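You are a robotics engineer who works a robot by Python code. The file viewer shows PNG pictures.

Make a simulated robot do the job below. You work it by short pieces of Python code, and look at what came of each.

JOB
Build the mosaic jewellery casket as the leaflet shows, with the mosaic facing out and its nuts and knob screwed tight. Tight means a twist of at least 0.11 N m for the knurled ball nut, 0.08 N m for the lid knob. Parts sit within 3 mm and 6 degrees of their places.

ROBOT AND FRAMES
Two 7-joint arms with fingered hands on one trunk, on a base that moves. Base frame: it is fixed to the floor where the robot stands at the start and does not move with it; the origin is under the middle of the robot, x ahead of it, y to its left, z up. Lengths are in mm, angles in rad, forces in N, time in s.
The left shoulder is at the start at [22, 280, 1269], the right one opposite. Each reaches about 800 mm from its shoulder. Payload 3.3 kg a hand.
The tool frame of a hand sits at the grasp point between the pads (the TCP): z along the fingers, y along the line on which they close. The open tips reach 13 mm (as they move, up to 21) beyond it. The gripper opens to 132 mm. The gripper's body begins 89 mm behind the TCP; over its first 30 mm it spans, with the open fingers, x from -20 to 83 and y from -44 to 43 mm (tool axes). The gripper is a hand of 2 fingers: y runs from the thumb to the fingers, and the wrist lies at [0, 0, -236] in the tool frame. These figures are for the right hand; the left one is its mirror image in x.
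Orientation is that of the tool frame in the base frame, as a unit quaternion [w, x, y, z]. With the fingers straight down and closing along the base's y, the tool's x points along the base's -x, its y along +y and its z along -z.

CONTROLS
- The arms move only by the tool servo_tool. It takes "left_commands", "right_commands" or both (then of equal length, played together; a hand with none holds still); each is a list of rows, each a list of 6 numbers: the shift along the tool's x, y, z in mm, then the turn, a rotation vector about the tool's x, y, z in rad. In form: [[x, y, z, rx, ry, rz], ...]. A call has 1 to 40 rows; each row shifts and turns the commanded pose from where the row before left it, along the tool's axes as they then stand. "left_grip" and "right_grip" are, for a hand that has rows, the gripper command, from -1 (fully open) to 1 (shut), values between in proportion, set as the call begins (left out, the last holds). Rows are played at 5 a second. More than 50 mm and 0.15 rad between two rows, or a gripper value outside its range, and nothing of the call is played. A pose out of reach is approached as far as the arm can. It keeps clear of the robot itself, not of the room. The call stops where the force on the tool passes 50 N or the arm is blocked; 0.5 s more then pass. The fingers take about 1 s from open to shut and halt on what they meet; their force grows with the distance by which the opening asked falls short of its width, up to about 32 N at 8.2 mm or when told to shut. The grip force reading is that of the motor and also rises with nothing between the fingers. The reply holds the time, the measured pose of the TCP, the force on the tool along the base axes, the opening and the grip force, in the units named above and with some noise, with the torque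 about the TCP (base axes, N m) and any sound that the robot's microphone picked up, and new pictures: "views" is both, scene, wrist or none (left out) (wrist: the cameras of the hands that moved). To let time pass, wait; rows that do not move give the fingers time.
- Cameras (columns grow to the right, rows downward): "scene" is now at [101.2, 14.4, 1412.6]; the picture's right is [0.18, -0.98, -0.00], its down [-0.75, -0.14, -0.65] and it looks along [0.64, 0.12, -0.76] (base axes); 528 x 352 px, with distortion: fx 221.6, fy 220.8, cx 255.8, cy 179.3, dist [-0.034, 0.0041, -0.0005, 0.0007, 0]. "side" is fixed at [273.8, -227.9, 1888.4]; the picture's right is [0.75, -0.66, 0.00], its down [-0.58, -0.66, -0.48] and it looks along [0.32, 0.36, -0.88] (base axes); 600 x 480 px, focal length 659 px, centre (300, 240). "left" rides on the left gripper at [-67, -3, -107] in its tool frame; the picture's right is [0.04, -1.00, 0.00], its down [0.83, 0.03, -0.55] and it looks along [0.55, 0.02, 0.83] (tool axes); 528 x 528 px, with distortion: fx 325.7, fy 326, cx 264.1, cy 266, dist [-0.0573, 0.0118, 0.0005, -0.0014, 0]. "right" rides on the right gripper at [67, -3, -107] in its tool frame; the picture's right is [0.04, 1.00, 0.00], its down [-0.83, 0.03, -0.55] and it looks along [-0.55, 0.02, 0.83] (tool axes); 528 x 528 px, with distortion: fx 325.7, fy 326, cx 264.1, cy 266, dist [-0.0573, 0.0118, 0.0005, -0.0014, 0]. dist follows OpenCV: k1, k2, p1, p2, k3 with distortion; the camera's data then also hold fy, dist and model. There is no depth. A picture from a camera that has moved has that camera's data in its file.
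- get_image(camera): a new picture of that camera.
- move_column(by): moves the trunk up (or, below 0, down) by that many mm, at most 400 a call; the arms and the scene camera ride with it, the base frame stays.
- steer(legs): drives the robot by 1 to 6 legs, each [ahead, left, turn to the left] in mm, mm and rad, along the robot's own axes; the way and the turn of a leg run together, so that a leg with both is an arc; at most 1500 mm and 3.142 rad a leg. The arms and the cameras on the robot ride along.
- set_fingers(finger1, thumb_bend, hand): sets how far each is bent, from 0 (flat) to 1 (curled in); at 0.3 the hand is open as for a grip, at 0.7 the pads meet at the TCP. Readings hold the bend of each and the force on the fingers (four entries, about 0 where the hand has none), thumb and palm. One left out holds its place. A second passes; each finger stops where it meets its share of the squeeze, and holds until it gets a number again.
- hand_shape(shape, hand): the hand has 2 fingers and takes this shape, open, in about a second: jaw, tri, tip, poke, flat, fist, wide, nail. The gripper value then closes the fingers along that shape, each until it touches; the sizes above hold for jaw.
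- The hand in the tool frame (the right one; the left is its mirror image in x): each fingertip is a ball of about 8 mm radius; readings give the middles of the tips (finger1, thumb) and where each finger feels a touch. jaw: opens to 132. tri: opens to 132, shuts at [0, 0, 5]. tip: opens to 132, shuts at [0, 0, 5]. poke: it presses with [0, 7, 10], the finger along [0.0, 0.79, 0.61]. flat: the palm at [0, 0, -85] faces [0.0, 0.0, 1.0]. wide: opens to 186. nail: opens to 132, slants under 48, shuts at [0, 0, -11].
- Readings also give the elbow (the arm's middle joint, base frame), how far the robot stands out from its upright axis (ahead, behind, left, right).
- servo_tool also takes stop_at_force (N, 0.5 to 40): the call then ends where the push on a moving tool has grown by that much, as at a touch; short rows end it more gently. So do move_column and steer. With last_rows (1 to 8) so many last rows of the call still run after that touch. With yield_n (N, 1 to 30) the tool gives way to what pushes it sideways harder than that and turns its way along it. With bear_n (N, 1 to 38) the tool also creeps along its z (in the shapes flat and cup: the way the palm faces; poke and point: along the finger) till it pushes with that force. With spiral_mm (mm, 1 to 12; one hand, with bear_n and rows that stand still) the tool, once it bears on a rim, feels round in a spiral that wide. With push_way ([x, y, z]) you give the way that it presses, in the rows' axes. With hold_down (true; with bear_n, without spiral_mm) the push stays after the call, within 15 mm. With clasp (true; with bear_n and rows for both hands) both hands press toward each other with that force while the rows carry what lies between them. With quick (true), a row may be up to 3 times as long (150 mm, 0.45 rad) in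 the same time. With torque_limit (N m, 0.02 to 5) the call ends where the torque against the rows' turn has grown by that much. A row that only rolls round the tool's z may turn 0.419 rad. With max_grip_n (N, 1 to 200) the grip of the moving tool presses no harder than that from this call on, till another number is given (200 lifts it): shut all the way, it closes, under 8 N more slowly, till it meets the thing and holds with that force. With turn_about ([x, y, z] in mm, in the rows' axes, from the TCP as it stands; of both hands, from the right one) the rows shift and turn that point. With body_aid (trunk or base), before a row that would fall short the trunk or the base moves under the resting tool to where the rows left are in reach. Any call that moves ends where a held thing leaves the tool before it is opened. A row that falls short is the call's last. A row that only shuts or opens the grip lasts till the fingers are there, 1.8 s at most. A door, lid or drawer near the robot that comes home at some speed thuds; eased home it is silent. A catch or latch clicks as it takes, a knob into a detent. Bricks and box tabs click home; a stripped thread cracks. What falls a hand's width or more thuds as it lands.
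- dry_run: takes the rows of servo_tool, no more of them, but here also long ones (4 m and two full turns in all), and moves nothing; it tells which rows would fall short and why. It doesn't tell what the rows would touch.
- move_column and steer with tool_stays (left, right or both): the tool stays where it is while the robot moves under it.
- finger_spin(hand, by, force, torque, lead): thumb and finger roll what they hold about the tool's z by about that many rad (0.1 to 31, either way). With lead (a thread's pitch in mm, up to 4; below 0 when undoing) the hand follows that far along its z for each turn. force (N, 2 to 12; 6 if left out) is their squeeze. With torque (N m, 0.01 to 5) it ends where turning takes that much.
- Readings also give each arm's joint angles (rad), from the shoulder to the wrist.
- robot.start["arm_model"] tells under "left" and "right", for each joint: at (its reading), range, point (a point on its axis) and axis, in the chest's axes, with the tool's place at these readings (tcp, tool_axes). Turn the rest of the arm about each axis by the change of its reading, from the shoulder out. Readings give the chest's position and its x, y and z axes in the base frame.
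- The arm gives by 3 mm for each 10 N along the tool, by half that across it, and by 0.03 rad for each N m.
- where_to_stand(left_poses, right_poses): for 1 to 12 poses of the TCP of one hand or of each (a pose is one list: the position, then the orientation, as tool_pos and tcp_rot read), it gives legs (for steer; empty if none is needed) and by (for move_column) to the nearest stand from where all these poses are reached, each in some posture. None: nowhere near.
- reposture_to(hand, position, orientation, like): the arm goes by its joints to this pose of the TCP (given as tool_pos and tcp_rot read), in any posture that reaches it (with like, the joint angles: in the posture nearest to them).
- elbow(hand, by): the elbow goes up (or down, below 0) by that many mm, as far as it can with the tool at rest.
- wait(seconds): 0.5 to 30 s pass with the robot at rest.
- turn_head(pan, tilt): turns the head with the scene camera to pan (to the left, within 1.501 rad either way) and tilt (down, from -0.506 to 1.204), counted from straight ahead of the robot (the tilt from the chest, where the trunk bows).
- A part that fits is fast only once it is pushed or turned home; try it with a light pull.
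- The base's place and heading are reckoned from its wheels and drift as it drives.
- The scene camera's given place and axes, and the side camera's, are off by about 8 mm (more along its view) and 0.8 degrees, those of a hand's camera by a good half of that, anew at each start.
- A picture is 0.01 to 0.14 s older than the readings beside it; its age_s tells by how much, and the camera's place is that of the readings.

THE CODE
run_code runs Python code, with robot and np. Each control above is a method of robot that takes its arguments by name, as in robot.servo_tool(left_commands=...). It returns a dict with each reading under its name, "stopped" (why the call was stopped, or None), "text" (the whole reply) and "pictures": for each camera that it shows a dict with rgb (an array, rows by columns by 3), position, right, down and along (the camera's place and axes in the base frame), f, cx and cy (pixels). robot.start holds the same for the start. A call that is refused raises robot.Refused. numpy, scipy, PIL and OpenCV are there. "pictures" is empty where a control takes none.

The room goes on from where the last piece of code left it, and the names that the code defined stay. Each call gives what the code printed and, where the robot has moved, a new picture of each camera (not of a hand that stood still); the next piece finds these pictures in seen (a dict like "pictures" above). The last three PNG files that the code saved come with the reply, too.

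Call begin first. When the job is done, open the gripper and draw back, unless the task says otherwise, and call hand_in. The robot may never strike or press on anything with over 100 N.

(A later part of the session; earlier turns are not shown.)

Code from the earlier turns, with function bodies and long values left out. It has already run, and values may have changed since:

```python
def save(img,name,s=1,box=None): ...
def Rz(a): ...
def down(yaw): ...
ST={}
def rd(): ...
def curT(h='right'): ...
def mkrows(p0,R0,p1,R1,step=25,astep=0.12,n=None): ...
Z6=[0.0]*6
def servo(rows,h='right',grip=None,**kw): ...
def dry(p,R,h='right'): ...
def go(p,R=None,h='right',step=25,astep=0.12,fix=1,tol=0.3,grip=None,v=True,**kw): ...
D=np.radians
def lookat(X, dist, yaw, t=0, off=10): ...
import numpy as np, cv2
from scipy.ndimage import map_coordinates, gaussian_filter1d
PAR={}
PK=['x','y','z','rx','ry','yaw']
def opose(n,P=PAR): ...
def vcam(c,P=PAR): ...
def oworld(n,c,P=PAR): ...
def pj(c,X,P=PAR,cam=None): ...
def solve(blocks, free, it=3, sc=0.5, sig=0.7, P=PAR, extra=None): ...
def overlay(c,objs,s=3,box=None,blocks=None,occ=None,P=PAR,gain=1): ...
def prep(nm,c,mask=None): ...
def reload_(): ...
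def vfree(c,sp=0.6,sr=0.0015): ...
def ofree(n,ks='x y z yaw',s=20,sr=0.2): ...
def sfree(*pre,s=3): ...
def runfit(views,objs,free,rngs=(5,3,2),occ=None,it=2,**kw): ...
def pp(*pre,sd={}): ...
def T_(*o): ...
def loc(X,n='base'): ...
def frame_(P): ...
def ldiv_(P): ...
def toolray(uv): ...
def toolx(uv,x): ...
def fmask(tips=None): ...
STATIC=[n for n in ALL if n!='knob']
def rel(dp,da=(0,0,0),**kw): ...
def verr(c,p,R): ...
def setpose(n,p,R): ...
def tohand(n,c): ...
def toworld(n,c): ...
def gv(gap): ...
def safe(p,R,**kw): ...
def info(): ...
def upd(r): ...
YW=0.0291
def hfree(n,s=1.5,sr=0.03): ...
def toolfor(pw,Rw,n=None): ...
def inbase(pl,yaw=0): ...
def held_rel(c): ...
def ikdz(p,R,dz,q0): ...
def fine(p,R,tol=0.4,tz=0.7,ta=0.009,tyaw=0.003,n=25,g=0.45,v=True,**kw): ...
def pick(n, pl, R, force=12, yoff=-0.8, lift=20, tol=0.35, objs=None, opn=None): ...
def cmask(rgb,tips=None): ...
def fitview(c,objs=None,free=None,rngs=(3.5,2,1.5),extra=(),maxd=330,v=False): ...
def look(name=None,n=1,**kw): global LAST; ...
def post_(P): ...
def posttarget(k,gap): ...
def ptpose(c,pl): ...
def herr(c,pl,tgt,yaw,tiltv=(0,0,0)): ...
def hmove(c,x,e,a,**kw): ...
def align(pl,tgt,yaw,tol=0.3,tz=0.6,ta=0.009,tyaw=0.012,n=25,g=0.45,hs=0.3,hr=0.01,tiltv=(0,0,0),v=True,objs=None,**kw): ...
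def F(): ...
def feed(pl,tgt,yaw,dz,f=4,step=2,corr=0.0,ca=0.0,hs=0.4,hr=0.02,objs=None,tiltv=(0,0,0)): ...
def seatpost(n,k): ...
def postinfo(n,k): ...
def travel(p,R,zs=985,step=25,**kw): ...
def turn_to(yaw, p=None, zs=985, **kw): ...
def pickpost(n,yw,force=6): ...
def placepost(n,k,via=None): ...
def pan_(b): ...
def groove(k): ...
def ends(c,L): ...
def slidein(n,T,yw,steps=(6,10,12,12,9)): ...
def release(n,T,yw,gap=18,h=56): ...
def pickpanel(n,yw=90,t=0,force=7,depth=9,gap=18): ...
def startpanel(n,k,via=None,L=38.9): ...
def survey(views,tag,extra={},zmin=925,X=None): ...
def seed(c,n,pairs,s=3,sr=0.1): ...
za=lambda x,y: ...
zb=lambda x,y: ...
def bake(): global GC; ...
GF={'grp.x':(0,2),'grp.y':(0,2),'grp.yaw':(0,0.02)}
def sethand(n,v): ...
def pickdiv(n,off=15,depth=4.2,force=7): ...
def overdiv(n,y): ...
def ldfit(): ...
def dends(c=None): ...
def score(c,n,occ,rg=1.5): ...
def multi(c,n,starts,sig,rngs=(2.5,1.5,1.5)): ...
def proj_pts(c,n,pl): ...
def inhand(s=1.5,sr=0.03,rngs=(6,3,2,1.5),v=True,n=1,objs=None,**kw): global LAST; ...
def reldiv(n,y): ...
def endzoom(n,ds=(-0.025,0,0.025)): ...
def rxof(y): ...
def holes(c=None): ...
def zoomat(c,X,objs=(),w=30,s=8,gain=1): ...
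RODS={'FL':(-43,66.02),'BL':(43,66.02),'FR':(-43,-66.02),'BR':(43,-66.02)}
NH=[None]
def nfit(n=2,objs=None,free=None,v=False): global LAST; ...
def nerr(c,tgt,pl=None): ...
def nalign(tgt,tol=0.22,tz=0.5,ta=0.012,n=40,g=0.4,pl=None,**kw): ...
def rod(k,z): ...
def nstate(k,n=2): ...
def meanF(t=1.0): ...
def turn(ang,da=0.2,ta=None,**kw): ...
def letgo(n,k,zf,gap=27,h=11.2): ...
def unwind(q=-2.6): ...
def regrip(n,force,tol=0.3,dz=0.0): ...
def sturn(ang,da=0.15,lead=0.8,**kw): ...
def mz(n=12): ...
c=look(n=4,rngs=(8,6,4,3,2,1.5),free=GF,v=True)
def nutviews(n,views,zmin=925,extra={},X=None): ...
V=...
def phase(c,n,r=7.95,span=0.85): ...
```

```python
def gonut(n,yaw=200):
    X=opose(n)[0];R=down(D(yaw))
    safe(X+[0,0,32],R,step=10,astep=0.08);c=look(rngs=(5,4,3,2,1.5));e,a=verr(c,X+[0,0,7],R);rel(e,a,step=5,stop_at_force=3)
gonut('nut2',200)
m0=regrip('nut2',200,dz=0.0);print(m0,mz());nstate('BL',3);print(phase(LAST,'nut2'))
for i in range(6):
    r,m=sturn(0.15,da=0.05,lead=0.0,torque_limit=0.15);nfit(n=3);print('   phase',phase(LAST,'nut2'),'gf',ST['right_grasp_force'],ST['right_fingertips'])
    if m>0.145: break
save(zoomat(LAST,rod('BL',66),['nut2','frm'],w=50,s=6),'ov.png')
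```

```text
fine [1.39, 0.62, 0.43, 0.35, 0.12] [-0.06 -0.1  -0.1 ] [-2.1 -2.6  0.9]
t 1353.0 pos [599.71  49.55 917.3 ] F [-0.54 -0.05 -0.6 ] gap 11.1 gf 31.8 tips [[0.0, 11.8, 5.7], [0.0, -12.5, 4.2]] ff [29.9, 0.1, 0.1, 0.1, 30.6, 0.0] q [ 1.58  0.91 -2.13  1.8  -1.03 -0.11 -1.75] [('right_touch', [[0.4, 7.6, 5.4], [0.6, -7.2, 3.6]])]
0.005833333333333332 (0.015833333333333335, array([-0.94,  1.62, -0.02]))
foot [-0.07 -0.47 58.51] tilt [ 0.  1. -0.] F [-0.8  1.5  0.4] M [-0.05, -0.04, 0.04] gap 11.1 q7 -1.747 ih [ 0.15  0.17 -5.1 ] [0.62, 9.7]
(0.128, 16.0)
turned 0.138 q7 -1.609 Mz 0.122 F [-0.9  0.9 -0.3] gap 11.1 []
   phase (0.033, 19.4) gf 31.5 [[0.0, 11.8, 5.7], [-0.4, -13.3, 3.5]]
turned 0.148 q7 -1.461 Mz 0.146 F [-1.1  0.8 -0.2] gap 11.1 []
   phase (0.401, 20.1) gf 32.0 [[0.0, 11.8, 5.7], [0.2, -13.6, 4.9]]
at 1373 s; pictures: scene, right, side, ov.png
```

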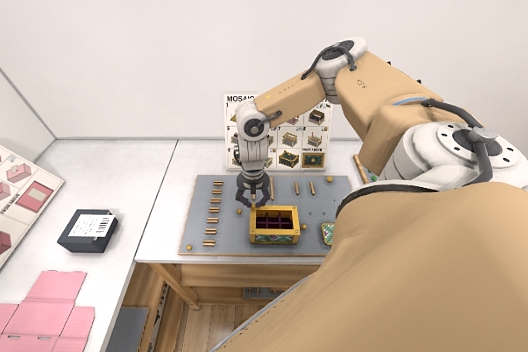

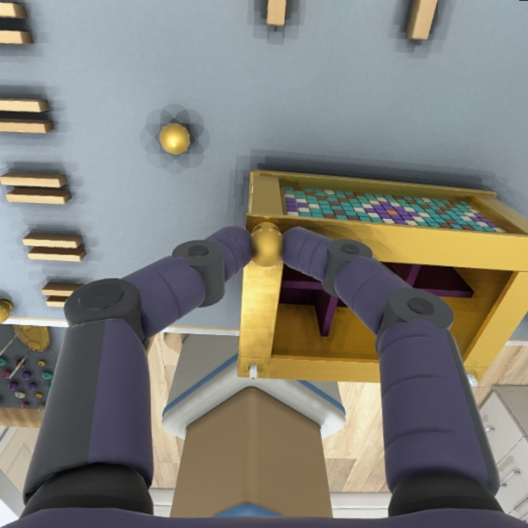

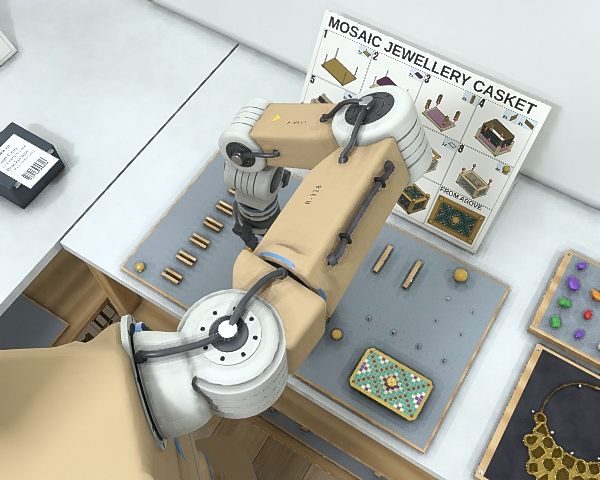

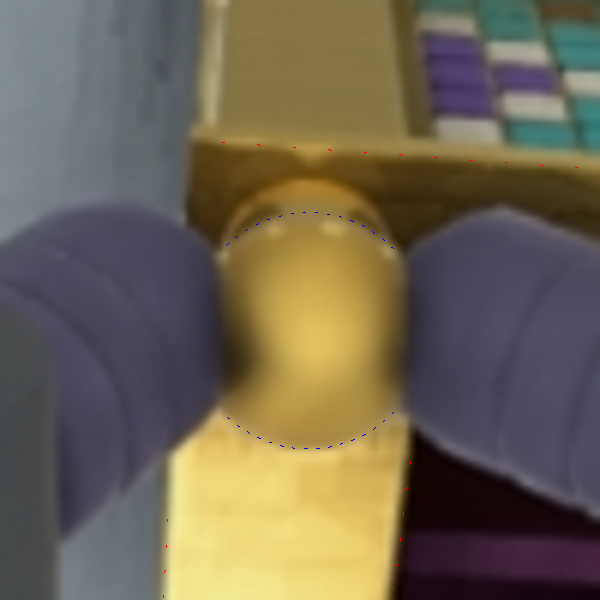

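```python
print(mz(16))
r,m=sturn(0.12,da=0.04,lead=0.0,torque_limit=0.1);nfit(n=3);print('   phase',phase(LAST,'nut2'),mz(16))
letgo('nut2','BL',59.2);print(mz(16))
rel([0,0,30],step=6);c=look(n=3,rngs=(5,4,3,2,1.5),free=GF,v=True);print(phase(c,'nut2'));bake()
```

```text
(0.128125, array([-0.81,  1.14,  0.02]))
turned 0.114 q7 -1.347 Mz 0.148 F [ 2.2 -0.7 -0.1] gap 11.2 []
   phase (0.288, 21.5) (0.14437500000000003, array([ 1.88, -0.74,  0.16]))
(-0.0025, array([-0.22, -0.08, -0.01]))
{'base': (74, 0.25), 'nut1': (6, 0.89), 'nut3': (77, 0.16), 'mat': (60, 0.12), 'pad': (21, 0.48), 'post2': (110, 0.21), 'post3': (34, 0.21), 'post4': (102, 0.47), 'lp2': (86, 0.74), 'ld': (51, 0.2), 'sd1': (19, 0.99), 'sd2': (21, 0.12), 'frm': (295, 0.24), 'nut2': (75, 0.39)} corr [ 0.31 -0.45 -0.41  0.45 -0.64 -0.4 ]
(0.298, 15.8)
grp -0.15606653864571604 -0.09007594852234165 -0.0026381770305959978
at 1408 s; pictures: scene, right, side
```

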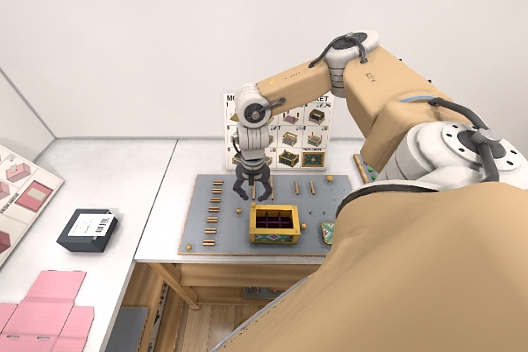

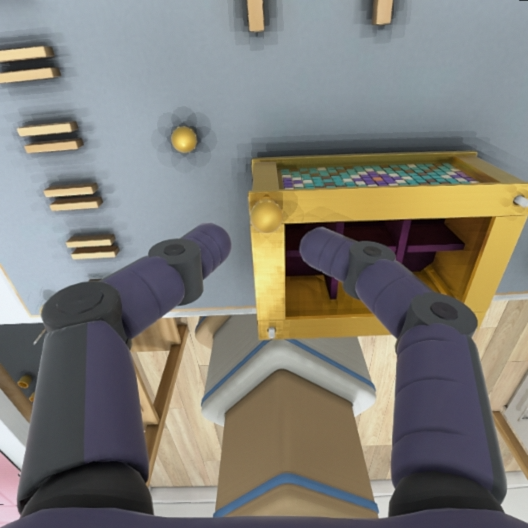

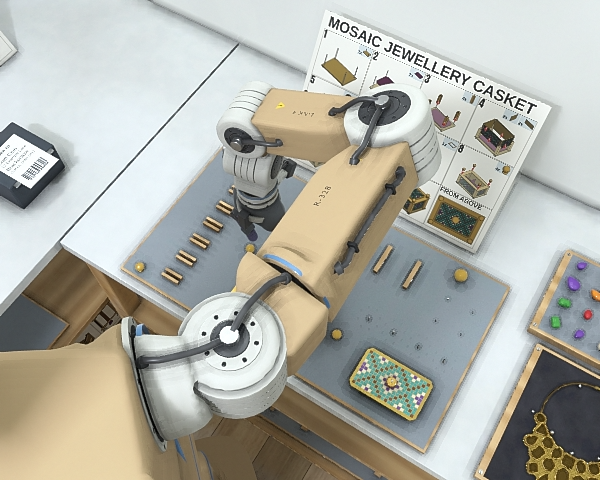

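```python
def findnut(n,yaw,zs=965):
    R=Rz(YW)@down(D(yaw));p=opose(n)[0]
    travel(p+[0,0,75],R,zs=zs,step=18,grip=gv(28))
    c=look(n=2,rngs=(5,3,2,1.5),objs=[o for o in STATIC if o!=n])
    c=fitview(c,rngs=(6,4,2,1.5),free=ofree(n,'x y',s=3));sc=score(c,n,c['occ']);print(n,opose(n)[0]-p,sc)
    if sc[0]<25: return False
    p=opose(n)[0];safe(p+[0,0,28],R,step=10)
    c=look(n=3,rngs=(5,3,2,1.5),objs=[o for o in STATIC if o!=n]);c=fitview(c,rngs=(3,2,1.5),free=ofree(n,'x y',s=1));sc=score(c,n,c['occ']);print(n,opose(n)[0]-p,sc)
    return sc[0]>25
def picknut(n,yaw):
    R=Rz(YW)@down(D(yaw));p=opose(n)[0].copy();p[2]=840.6
    pT=p-R@[0,0,5];e,a=verr(LAST,pT,R);r=rel(e,a,step=6,stop_at_force=3)
    if r['stopped']: info();raise Exception('touch')
    c=fine(pT,R,tol=0.3,tz=0.5,tyaw=0.02,n=40,rngs=(5,3,2,1.5))
    c=look(n=3,rngs=(3,2,1.5),free=ofree(n,'x y',s=0.3));tohand(n,c);H=[PAR[n+'.'+k] for k in PK];pp(n)
    servo([Z6]*3,grip=1,max_grip_n=7);rel([0,0,14],step=5);info()
    c=look(n=4,rngs=(4,3,2,1.5));multi(c,n,[H],[0.5,0.5,0.05,0.003,0.003,1e-4]);pp(n);print(c['hres']);NH[0]=[PAR[n+'.'+k] for k in PK]
    return c
for n in('nut1','nut3','nut4'): PAR[n+'.z']=840.6
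p0,R0=curT();safe([p0[0],p0[1],975],R0,step=15)
r=robot.move_column(by=55);upd(r);print(ST['chest position'])
ok=findnut('nut4',180,zs=975);print(ok);info()
save(overlay(LAST,[o for o in STATIC],s=2),'ov.png')
```

```text
[89.4, 48.2, 1395.4]
nut4 [-0.31  0.02  0.  ] (40.52868939361395, 0.35337254323398654)
STOPPED: stopped in row 5 (right hand): the force on the tool passed its limit at 61 N (the readings are from after the stop); the commanded pose is now the measured one
Traceback (most recent call last):
  File "code134", line 22, in <module>
    ok=findnut('nut4',180,zs=975);print(ok);info()
  File "code134", line 7, in findnut
    p=opose(n)[0];safe(p+[0,0,28],R,step=10)
                  ~~~~^^^^^^^^^^^^^^^^^^^^^^
  File "code32", line 26, in safe
    if r['stopped']: raise Exception(r['stopped'])
                     ^^^^^^^^^^^^^^^^^^^^^^^^^^^^^
Exception: stopped in row 5 (right hand): the force on the tool passed its limit at 61 N (the readings are from after the stop); the commanded pose is now the measured one
at 1416 s; hardest force stop 61 N; pictures: scene, right, left, side
```

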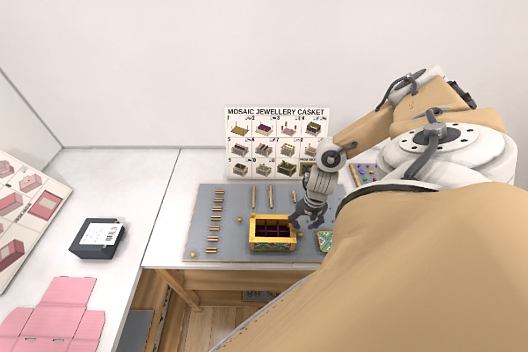

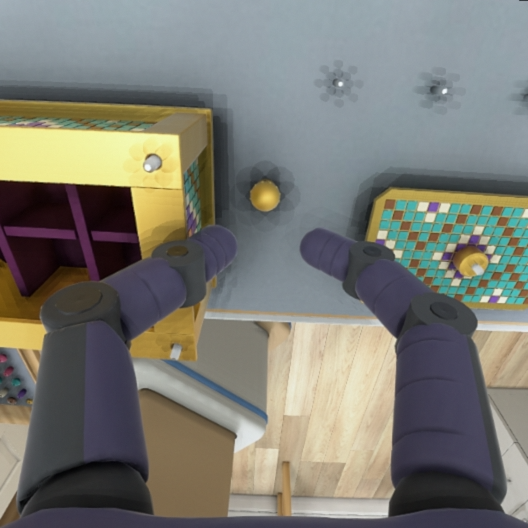

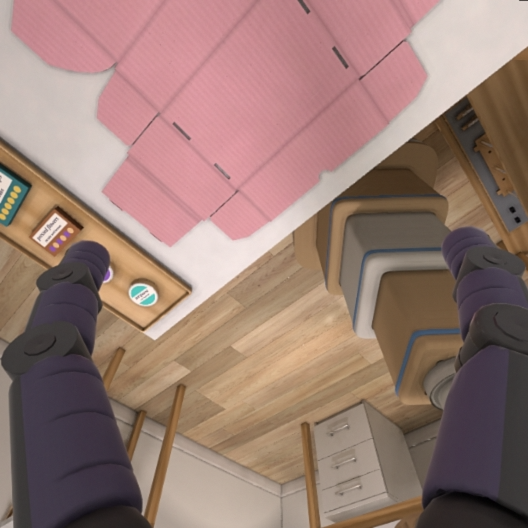

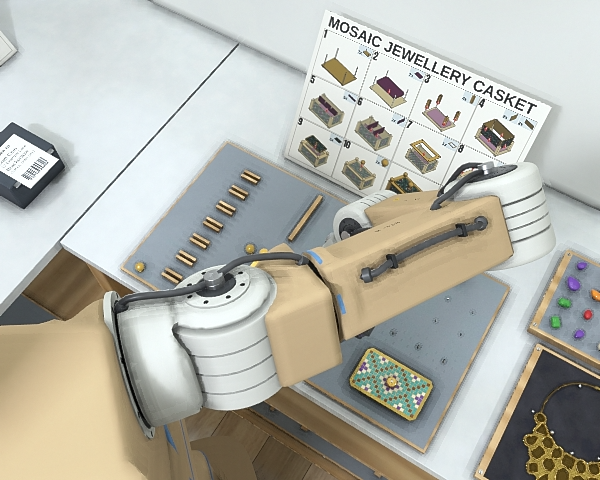

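```python
rd();info();print(ST['text'][-400:])
rel([0,-3,45],step=6);info()
p0,R0=curT();safe([p0[0],p0[1],965],R0,step=10)
c=look(n=3,rngs=(12,8,6,4,3,2,1.5),free={'grp.x':(0,5),'grp.y':(0,5),'grp.yaw':(0,0.05)},v=True);print([round(PAR['grp.'+k],4) for k in('x','y','yaw')])
save(overlay(c,STATIC,s=2),'ov.png')
```

```text
t 1417.0 pos [ 566.91 -122.76  899.5 ] F [ 0.2 -1.1  2.6] gap 26.3 gf 0.1 tips [[-0.3, 22.4, 5.1], [0.1, -19.7, 3.6]] ff [0.1, 0.0, 0.0, 0.0, 2.4, 0.1] q [ 1.03  1.41 -1.95  1.96 -0.69 -0.39 -1.89] [('right_touch', [None, [0.5, -30.3, -1.0]])]
7, -1.948, 1.963, -0.686, -0.389, -1.894]
right_elbow: [636.8, -100.0, 1351.6]
trunk travel left (down, up): [-681.0, 80.0]
robot x, y, heading: [88.1, 42.0, 1.182]
stands out: [543.0, 293.0, 484.0, 629.0]
chest position: [88.5, 45.6, 1397.4]
chest axes: [[0.3825, 0.9239, -0.0037], [-0.924, 0.3825, 0.0008], [0.0022, 0.0031, 1.0]]
head pan, tilt: [-0.871, 0.848]
stops so far: 1, the hardest at 61 N
t 1418.9 pos [ 567.55 -126.28  944.4 ] F [ 0.1  0.7 -0.1] gap 27.0 gf 0.0 tips [[-0.3, 22.4, 5.1], [0.6, -22.8, 4.4]] ff [0.1, 0.0, 0.1, 0.0, 0.0, 0.0] q [ 1.12  1.52 -1.87  2.1  -0.87 -0.38 -1.83] []
{'base': (98, 0.24), 'lid': (117, 0.46), 'nut4': (74, 0.24), 'mat': (80, 0.32), 'pad': (36, 0.13), 'post1': (33, 0.49), 'post2': (21, 0.88), 'post3': (15, 0.45), 'post4': (137, 0.48), 'sp2': (51, 0.55), 'lp2': (88, 0.84), 'ld': (86, 0.13), 'sd1': (49, 1.31), 'sd2': (67, 0.08), 'frm': (194, 0.28)} corr [ 0.36  0.03 -0.27  2.03 -1.27  0.9 ]
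[-0.1784, 0.4156, 0.0048]
at 1420 s; pictures: scene, right, side, ov.png
```

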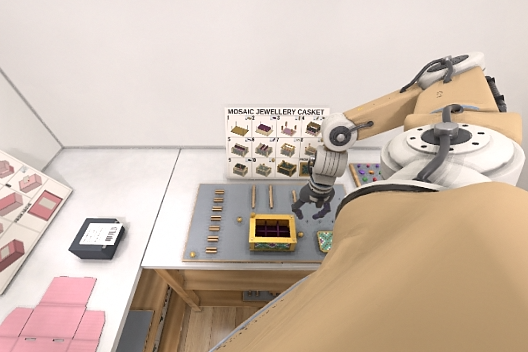

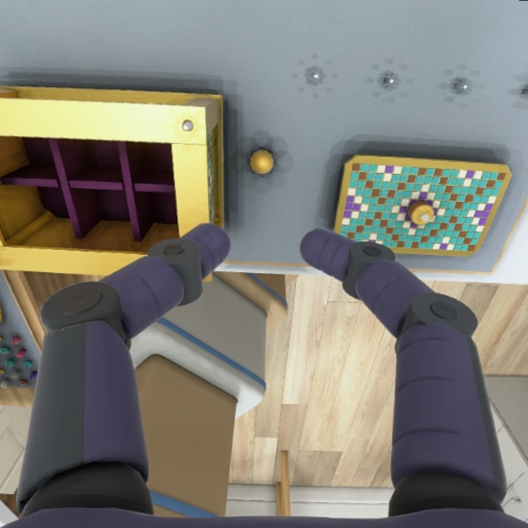

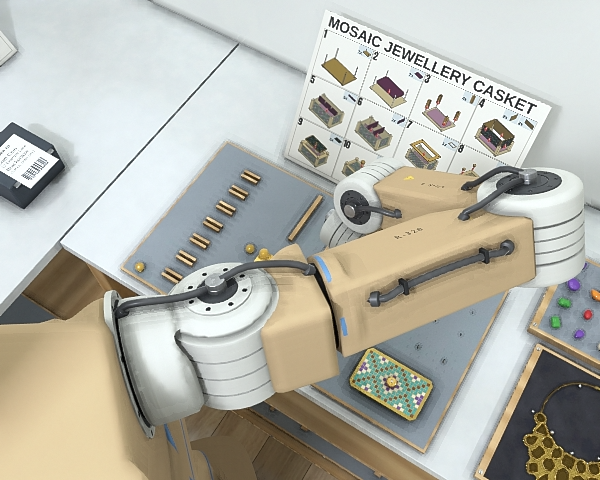

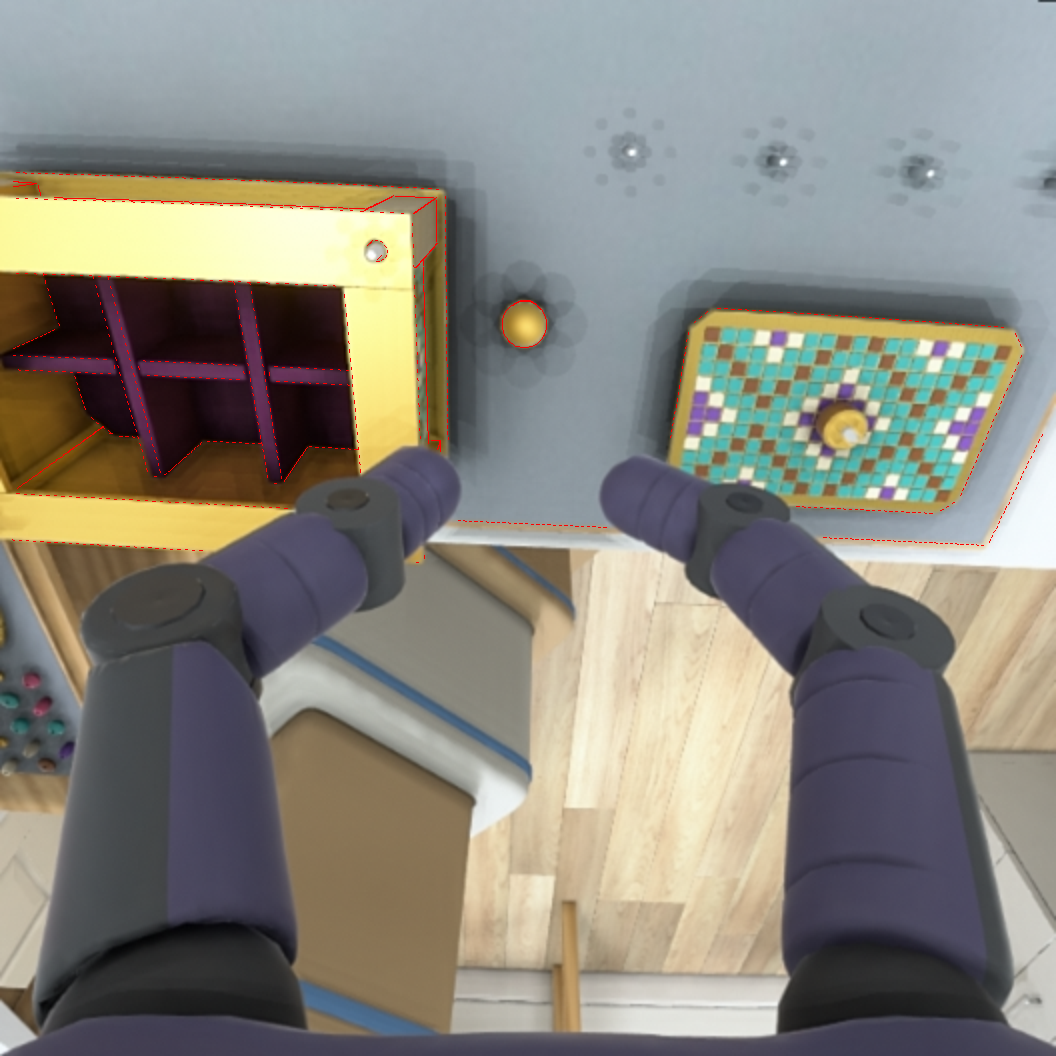

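```python
bake()
def handsph(gap):
    S=[]
    for s in(-1,1):
        y=gap/2+8;k=min(y+32,y*0.45+52)
        ch=[(np.array([0,s*y,5.]),8),(np.array([0,s*(y+13),-8.]),12),(np.array([0,s*max(k,y+20),-32.]),14),(np.array([0,s*33,-92.]),16)]
        for (a,ra),(b,rb) in zip(ch[:-1],ch[1:]):
            for t in np.linspace(0,1,6): S.append((a+(b-a)*t,ra+(rb-ra)*t))
    for x in(-5,20,45,68):
        for y in(-29,0,29): S.append((np.array([x,y,-104.]),16))
    return S
def clear(p,R,gap):
    # smallest distance from the hand to the casket's box (to the top of the nuts at the corners)
    best=1e9
    for q,r in handsph(gap):
        l=loc(np.array(p)+R@q);d=np.linalg.norm(np.maximum([abs(l[0])-52.5,abs(l[1])-75.5,l[2]-60],0))-r;best=min(best,d)
        for k,(x,y) in RODS.items(): best=min(best,np.linalg.norm(l-[x,y,70.4])-8-r)
    return round(best,1)
for n,yaws in(('nut4',(180,90,100)),('nut3',(90,255,265)),('nut1',(90,))):
    print(n,[(y,clear(opose(n)[0]+[0,0,5],Rz(YW)@down(D(y)),28)) for y in yaws])
def findnut(n,yaw,zs=965):
    R=Rz(YW)@down(D(yaw));p=opose(n)[0]
    assert min(clear(p+[0,0,z],R,28) for z in(5,20,40,60,80))>6
    travel(p+[0,0,100],R,zs=zs,step=18,grip=gv(28));go(p+[0,0,70],R,fix=0,v=False,step=8,stop_at_force=4)
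    c=look(n=2,rngs=(5,3,2,1.5),objs=[o for o in STATIC if o!=n])
    c=fitview(c,rngs=(6,4,2,1.5),free=ofree(n,'x y',s=3));sc=score(c,n,c['occ']);print(n,opose(n)[0]-p,sc)
    if sc[0]<25: return False
    p=opose(n)[0];r=go(p+[0,0,28],R,fix=0,v=False,step=8,stop_at_force=4)
    if r['stopped']: return False
    c=look(n=3,rngs=(5,3,2,1.5),objs=[o for o in STATIC if o!=n]);c=fitview(c,rngs=(3,2,1.5),free=ofree(n,'x y',s=1));sc=score(c,n,c['occ']);print(n,opose(n)[0]-p,sc)
    return sc[0]>25
ok=findnut('nut4',90,zs=965);print(ok);info()
save(overlay(LAST,[o for o in STATIC],s=2),'ov.png')
```

```text
grp -0.17843987117052273 0.415591269921744 0.004751684059552109
nut4 [(180, np.float64(-14.8)), (90, np.float64(12.4)), (100, np.float64(4.5))]
nut3 [(90, np.float64(13.3)), (255, np.float64(37.2)), (265, np.float64(29.6))]
nut1 [(90, np.float64(111.1))]
nut4 [0.13 0.01 0.  ] (45.891765037390094, 0.28784835084404226)
nut4 [-0.05  0.17  0.  ] (45.699265879311895, 0.2661034620496825)
True
t 1427.9 pos [ 570.14 -120.27  869.5 ] F [-0.58 -0.56  1.  ] gap 27.0 gf 0.2 tips [[-0.3, 22.4, 5.1], [0.6, -22.8, 4.4]] ff [0.0, 0.0, 0.1, 0.1, 0.1, 0.1] q [ 0.94  1.3  -1.92  1.84 -0.65 -0.38 -0.32] []
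at 1428 s; pictures: scene, right, side, ov.png
```

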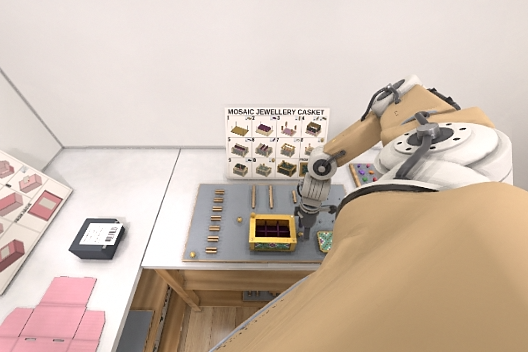

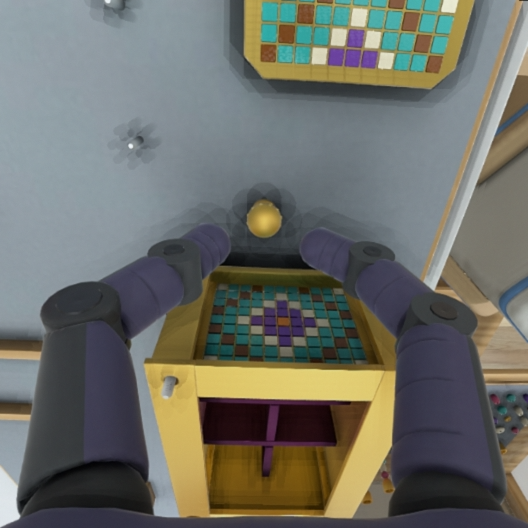

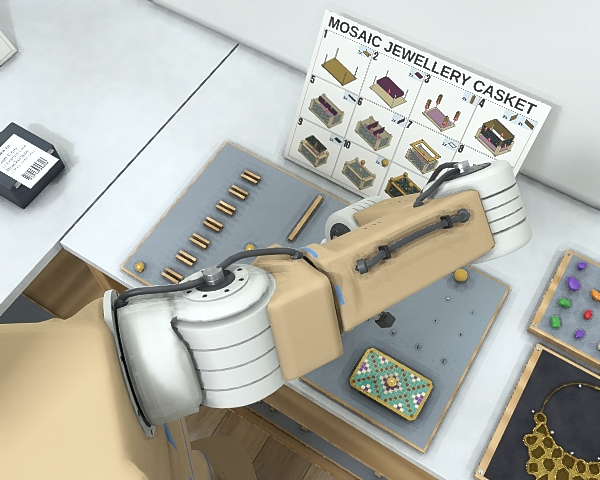

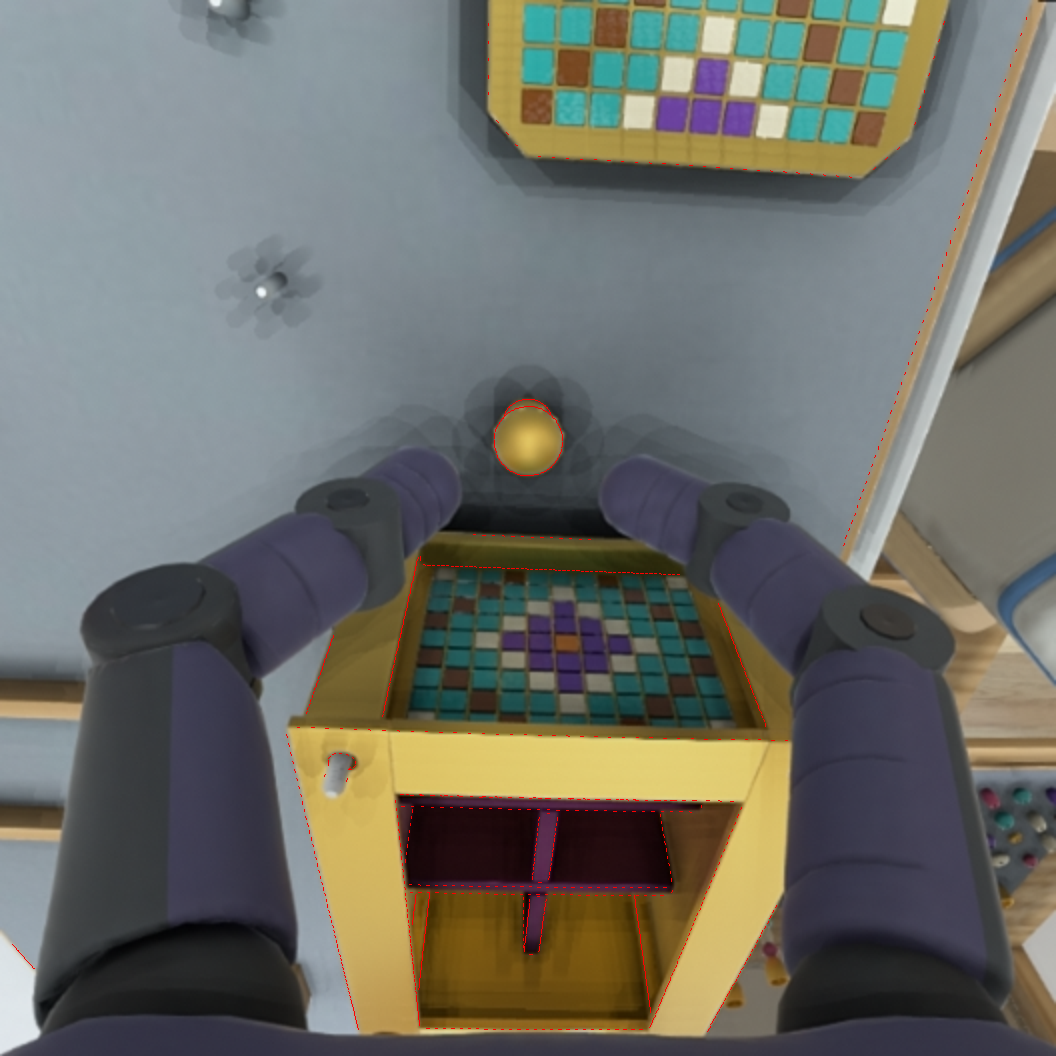

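```python
c=picknut('nut4',90);im0=zoomat(c,oworld('nut4',c)[0],['nut4'],w=50,s=6)
p0,R0=curT();go([p0[0],p0[1],950],R0,fix=0,v=False,step=10,stop_at_force=5)
assert curT()[0][2]>945
X=rod('FR',65.4+11.2+4.5+18)
safe([X[0]+10,X[1]-15,950],Rz(YW)@down(D(165)),step=12,astep=0.08);safe([X[0],X[1],950],Rz(YW)@down(D(235)),step=12,astep=0.08);info()
print(ST["right joints allow a turn about the tool's z of"])
p0,R0=curT();rows=mkrows(p0,R0,rod('FR',76),R0,400,1)+[[0,0,0,0,0,0.4]]*13
print(robot.dry_run(right_commands=rows)['text'].split('\n')[0][:400])
c=nfit(n=4,v=True,free=GF);bake();pp('nut4');print(c['hres'])
save(np.hstack([im0,zoomat(c,oworld('nut4',c)[0],['nut4','frm'],w=50,s=6)]),'ov.png')
```

```text
fine [1.25, 1.11, 0.68, 0.78, 0.17] [0.15 0.07 0.43] [-1.8  4.9 -3.6]
nut4 x=0.22 y=-0.03 z=-4.53 rx=0.0045 ry=0.0036 yaw=-1.6031
t 1433.9 pos [ 570.33 -120.33  861.7 ] F [-0.56 -1.19 -0.2 ] gap 11.3 gf 7.5 tips [[-0.4, 14.5, 5.1], [-0.2, -12.7, 4.8]] ff [5.9, 0.0, 0.1, 0.0, 6.0, 0.0] q [ 0.91  1.28 -1.92  1.81 -0.62 -0.38 -0.33] [('right_touch', [[0.1, 8.6, 5.7], [-0.4, -5.6, 4.7]])]
nut4 x=0.46 y=0.82 z=-4.52 rx=0.0046 ry=0.0039 yaw=-1.6031
[0.18, 21.9]
t 1445.2 pos [516.53 -84.1  950.3 ] F [ 0.22  0.04 -0.7 ] gap 11.7 gf 7.0 tips [[0.4, 14.2, 4.7], [-0.2, -12.7, 4.8]] ff [6.8, 0.0, 0.1, 0.0, 6.8, 0.0] q [ 1.14  1.31 -1.89  2.25 -1.02 -0.54 -2.43] [('right_touch', [[0.2, 9.1, 4.8], [-0.2, -7.2, 4.9]])]
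[5.411, -0.524]
every row is in reach
{'base': (8, 0.48), 'lid': (71, 0.17), 'mat': (138, 0.07), 'pad': (68, 0.18), 'post3': (51, 0.55), 'post4': (15, 0.67), 'sp2': (5, 0.86), 'lp1': (67, 0.66), 'lp2': (3, 0.19), 'ld': (62, 0.43), 'sd1': (8, 1.04), 'sd2': (72, 0.36), 'frm': (203, 0.38)} corr [ 0.23 -0.46  0.35  2.37 -1.56 -2.63]
grp 0.5128504577974027 -0.8518571986370245 -0.004980266797537042
nut4 x=0.48 y=0.90 z=-4.52 rx=0.0045 ry=0.0035 yaw=-1.6031
[0.23, 33.9]
at 1445 s; pictures: scene, right, side, ov.png
```

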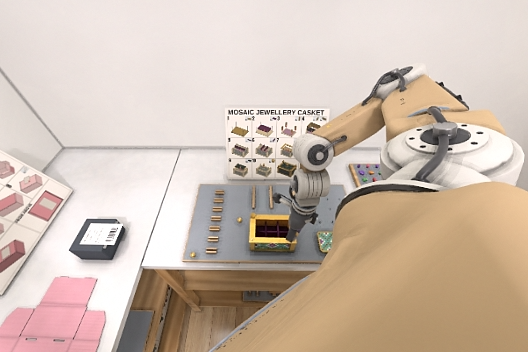

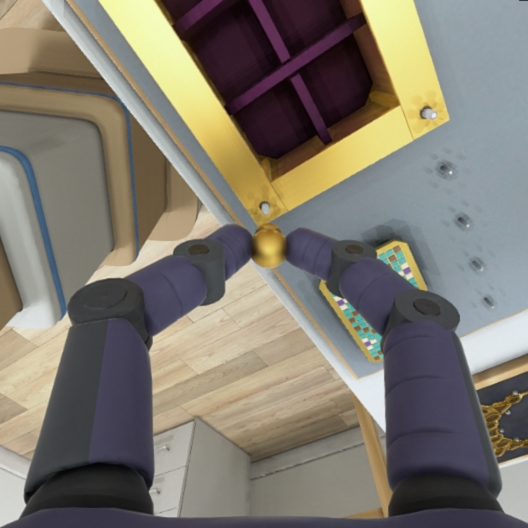

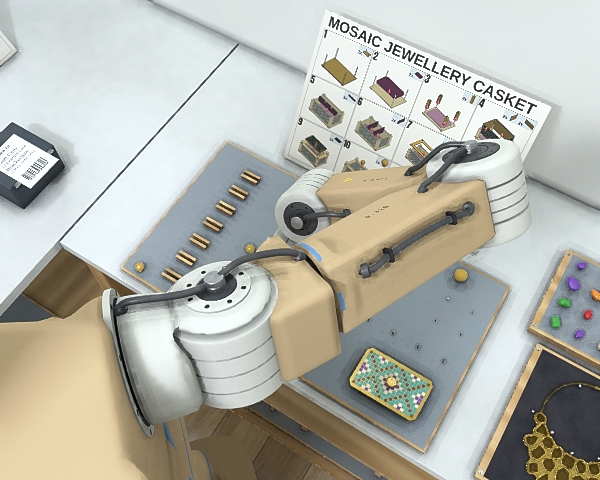

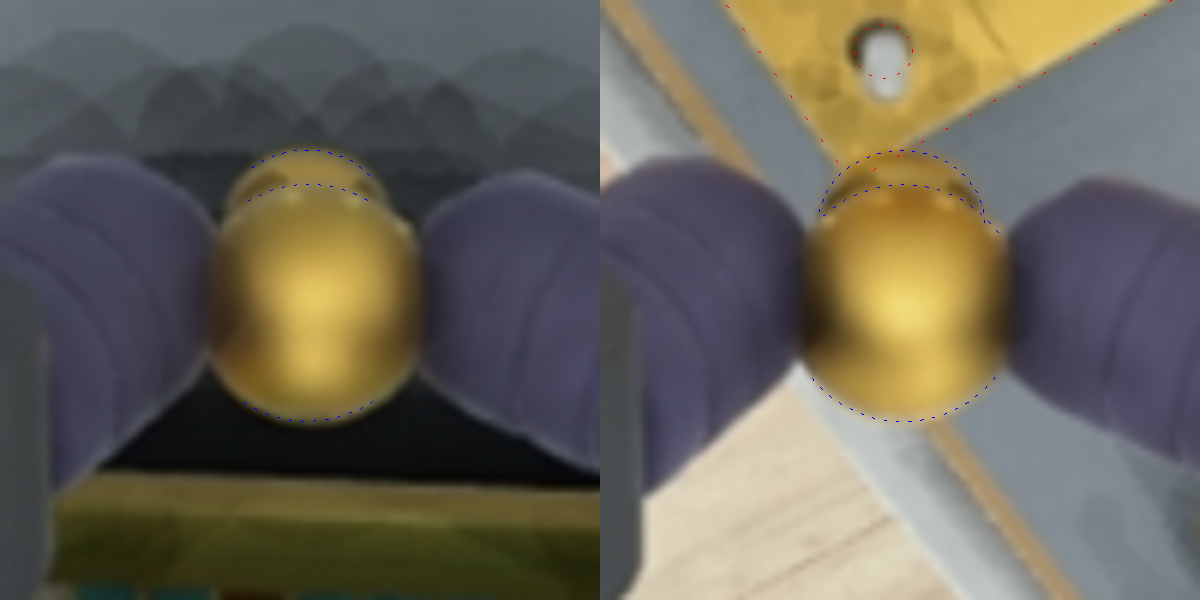

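```python
def resurvey(views,X=None,inner=True,more={}):
    X=inbase([0,0,55])[0] if X is None else X;V=[]
    for (dist,yaw,t,off) in views:
        p,R=lookat(X,dist,yaw,t,off)
        t_=dry(p,R)['text'].split('\n')[0]
        if 'short' in t_ or clear(p,R,ST['right_finger_gap'])<18: print('skip',p,t_[:200]);continue
        go(p,R,fix=0,v=False,step=15,astep=0.08);rd();V.append(look(n=3,rngs=(5,4,3,2,1.5)))
    fr={}
    for c in V: fr.update(vfree(c))
    fr.update(GF);fr.update(ofree('frm','x y z yaw',s=0.5,sr=0.005));fr.update(more)
    if inner:
        for n in ['ld','sd1','sd2']: fr.update(ofree(n,'x y z rx ry yaw',s=1,sr=0.03))
        for n in ['sp1','sp2','lp1','lp2']: fr.update(ofree(n,'x y',s=0.3))
        for n in ['post1','post2','post3','post4']: fr.update(ofree(n,'x y yaw',s=0.15,sr=0.02))
        fr.update(ofree('pad','x y',s=0.3))
    B,sd=runfit(V,STATIC,fr,(3.5,2.5,1.5,1.5),maxd=330);bake()
    for n in (['frm','ld','sd1','sd2','pad','sp1','sp2','lp1','lp2','post1','post2','post3','post4'] if inner else ['frm']): print(n,loc(opose(n)[0]).round(2),np.round([PAR[n+'.rx']*1000,PAR[n+'.ry']*1000,(PAR[n+'.yaw']-PAR['base.yaw'])*1000],0))
    pp('base');return V
V=resurvey([(200,225,8,10),(200,160,8,10),(200,90,5,10),(200,20,5,10),(200,-30,5,10)])
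save(np.hstack([overlay(c,[o for o in STATIC if o!='mat'],s=2,box=(90,20,450,380),gain=1.2) for c in V[2:4]]),'ov.png')
```

```text
n 5187 mad px 0.147
grp -0.3359661575537652 0.39071161064179555 0.0006329977829099154
frm [-0.13  0.56 59.33] [ 1.  1. -1.]
ld [ 0.35  0.84 35.34] [ 0. -0.  1.]
sd1 [ 0.62 21.49 35.29] [    2.     1. -1569.]
sd2 [  0.65 -19.93  35.31] [    1.     1. -1570.]
pad [0.34 0.27 5.88] [ 0.  0. -5.]
sp1 [-0.72 66.53 55.86] [   -5.    -4. -1568.]
sp2 [ -0.55 -66.26  56.06] [   3.    0. 1570.]
lp1 [-43.36  -0.29  56.09] [ 1. -6. -1.]
lp2 [42.42 -0.39 55.97] [   -2.     1. -3140.]
post1 [-42.87  66.44  56.71] [  0.   0. -24.]
post2 [42.67 66.78 56.75] [    0.     0. -1593.]
post3 [-43.17 -65.93  56.68] [   0.    0. 1596.]
post4 [ 43.   -65.81  56.72] [    0.     0. -3135.]
base x=557.93 y=-18.25 z=842.49 rx=0.0000 ry=0.0000 yaw=0.0134
at 1463 s; pictures: scene, right, side, ov.png
```

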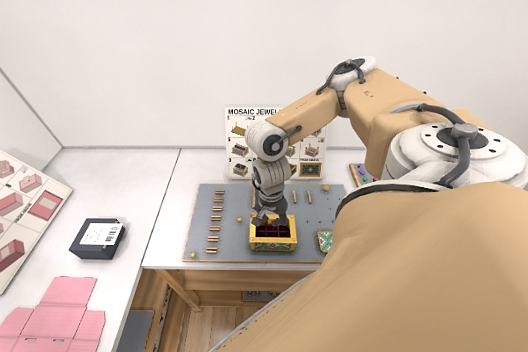

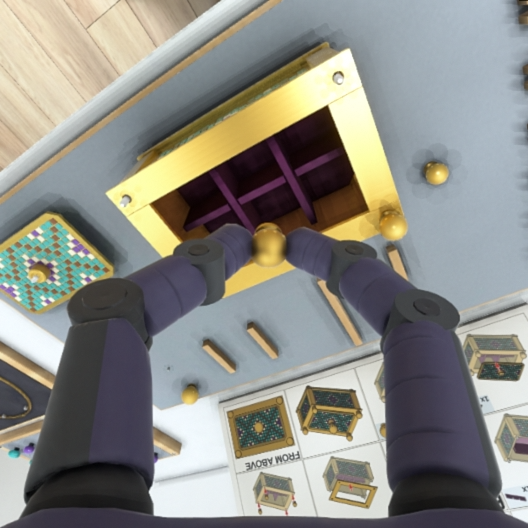

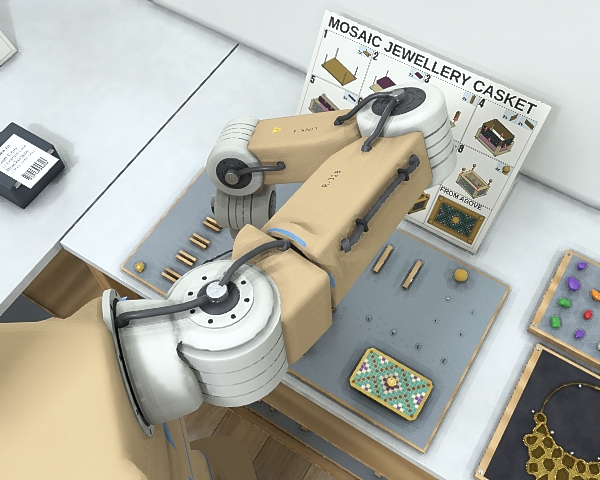

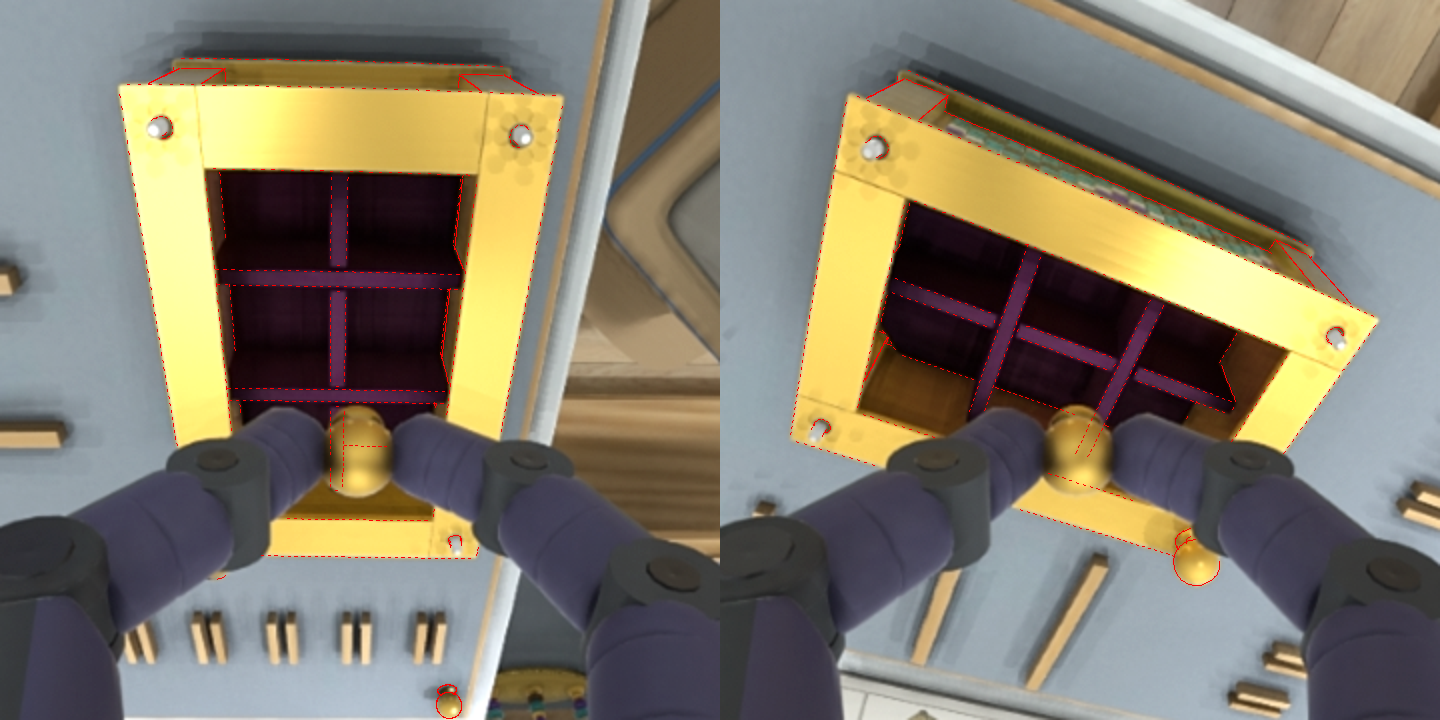

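```python
def setnut(n,k,yaw,via=None):
    X=rod(k,65.4+11.2+4.5+16);zs=max(curT()[0][2],950)
    for y in (via or []): safe([X[0],X[1],zs],Rz(YW)@down(D(y)),step=12,astep=0.08)
    R=Rz(YW)@down(D(yaw));safe([X[0],X[1],zs],R,step=12,astep=0.08);go(X,R,fix=0,v=False,step=6,stop_at_force=3);info()
    c=nfit(n=4,v=True);pp(n);print(c['hres']);im0=zoomat(c,rod(k,66),[n,'frm'],w=50,s=6)
    c=nalign(rod(k,67.4),tol=0.3,tz=0.9,ta=0.015,stop_at_force=2.5)
    if not c['ok']: return False,im0
    f0=meanF()
    for dz in(2.2,2,1.2,0.7,0.5,0.5,0.5):
        e,a,x=nerr(LAST,rod(k,0));e=e*0.5;e[2]=-dz
        r=rel(e,step=0.5,stop_at_force=2.5);f=meanF(0.6);x=nstate(k)
        if f[2]-f0[2]>1.0 and x[2]<62.2: return True,im0
        if f[2]-f0[2]>1.5 or x[2]<60.6: break
    return x[2]<62.2,im0
ok,im0=setnut('nut4','FR',240,via=[60,150])
print(ok,ST["right joints allow a turn about the tool's z of"])
save(np.hstack([im0,zoomat(LAST,rod('FR',66),['nut4','frm'],w=50,s=6)]),'ov.png')
```

```text
t 1477.8 pos [515.43 -84.3  938.8 ] F [-0.54 -0.05  0.  ] gap 11.7 gf 7.0 tips [[0.4, 14.2, 4.7], [-0.2, -12.7, 4.8]] ff [6.7, 0.0, 0.1, 0.0, 6.7, 0.0] q [ 1.25  1.3  -2.04  2.24 -0.96 -0.52 -2.53] [('right_touch', [[0.0, 8.8, 5.0], [0.1, -7.2, 5.7]])]
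{'base': (8, 0.16), 'lid': (63, 0.11), 'mat': (138, 0.07), 'pad': (59, 0.24), 'post3': (43, 0.32), 'post4': (12, 0.28), 'sp2': (38, 0.39), 'lp1': (55, 1.35), 'ld': (60, 0.17), 'sd1': (7, 0.21), 'sd2': (60, 0.17), 'frm': (194, 0.24)} corr [-0.17  0.15 -0.46 -2.38 -2.52 -0.26]
nut4 x=0.44 y=0.80 z=-4.53 rx=0.0046 ry=0.0040 yaw=-1.6031
[0.29, 29.1]
nalign [0.12, 1.22, 0.51, 0.44, 0.3] [ 0.02 -0.3  -0.22] [-1.4  6.2  0. ] [0.22, 36.5]
nut4 x=0.41 y=0.88 z=-4.53 rx=0.0046 ry=0.0039 yaw=-1.6031
foot [ 0.38  0.14 65.61] tilt [-2.  7.  0.] F [ 0.   0.1 -0.2] M [-0.04, 0.02, 0.02] gap 11.7 q7 -2.576 ih [ 0.39  0.88 -4.53] [0.27, 35.3]
foot [ 0.71 -0.   63.84] tilt [-2.  7.  0.] F [-0.4  0.3 -0.1] M [-0.01, -0.02, 0.01] gap 9.6 q7 -2.583 ih [ 0.36  0.76 -4.53] [0.44, 25.5]
foot [-0.33  0.06 62.57] tilt [-2.  7.  0.] F [ 0.2  0.1 -0.2] M [-0.01, 0.01, 0.0] gap 10.2 q7 -2.581 ih [ 0.31  0.82 -4.54] [0.33, 28.3]
STOPPED: stopped in row 2 (right hand): the force on the tool changed by as much as was asked; the commanded pose now lies on the row's line, as far along as the tool got
foot [ 0.09  0.18 61.79] tilt [-1.  6.  0.] F [-0.5 -0.2 -2.5] M [-0.01, 0.01, 0.02] gap 10.2 q7 -2.587 ih [ 0.23  0.57 -4.55] [0.4, 22.4]
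foot [ 0.04  0.01 61.41] tilt [-2.  7.  0.] F [-0.9  0.6 -0.4] M [0.02, 0.02, -0.01] gap 10.4 q7 -2.59 ih [ 0.25  0.54 -4.54] [0.42, 25.7]
foot [-0.12 -0.19 61.23] tilt [-2.  7.  0.] F [1.9 1.5 0.3] M [0.01, -0.04, -0.01] gap 10.4 q7 -2.59 ih [ 0.19  0.71 -4.55] [0.59, 16.3]
STOPPED: stopped in row 2 (right hand): the force on the tool changed by as much as was asked; the commanded pose now lies on the row's line, as far along as the tool got
foot [-0.13 -0.27 60.98] tilt [-2.  7.  0.] F [0.3 2.2 1.5] M [0.0, 0.01, -0.02] gap 10.5 q7 -2.592 ih [ 0.28  0.62 -4.54] [0.55, 21.6]
Traceback (most recent call last):
  File "code139", line 16, in <module>
    print(ok,ST["right joints allow a turn about the tool's z of"])
             ~~^^^^^^^^^^^^^^^^^^^^^^^^^^^^^^^^^^^^^^^^^^^^^^^^^^^
KeyError: "right joints allow a turn about the tool's z of"
at 1492 s; pictures: scene, right, side
```

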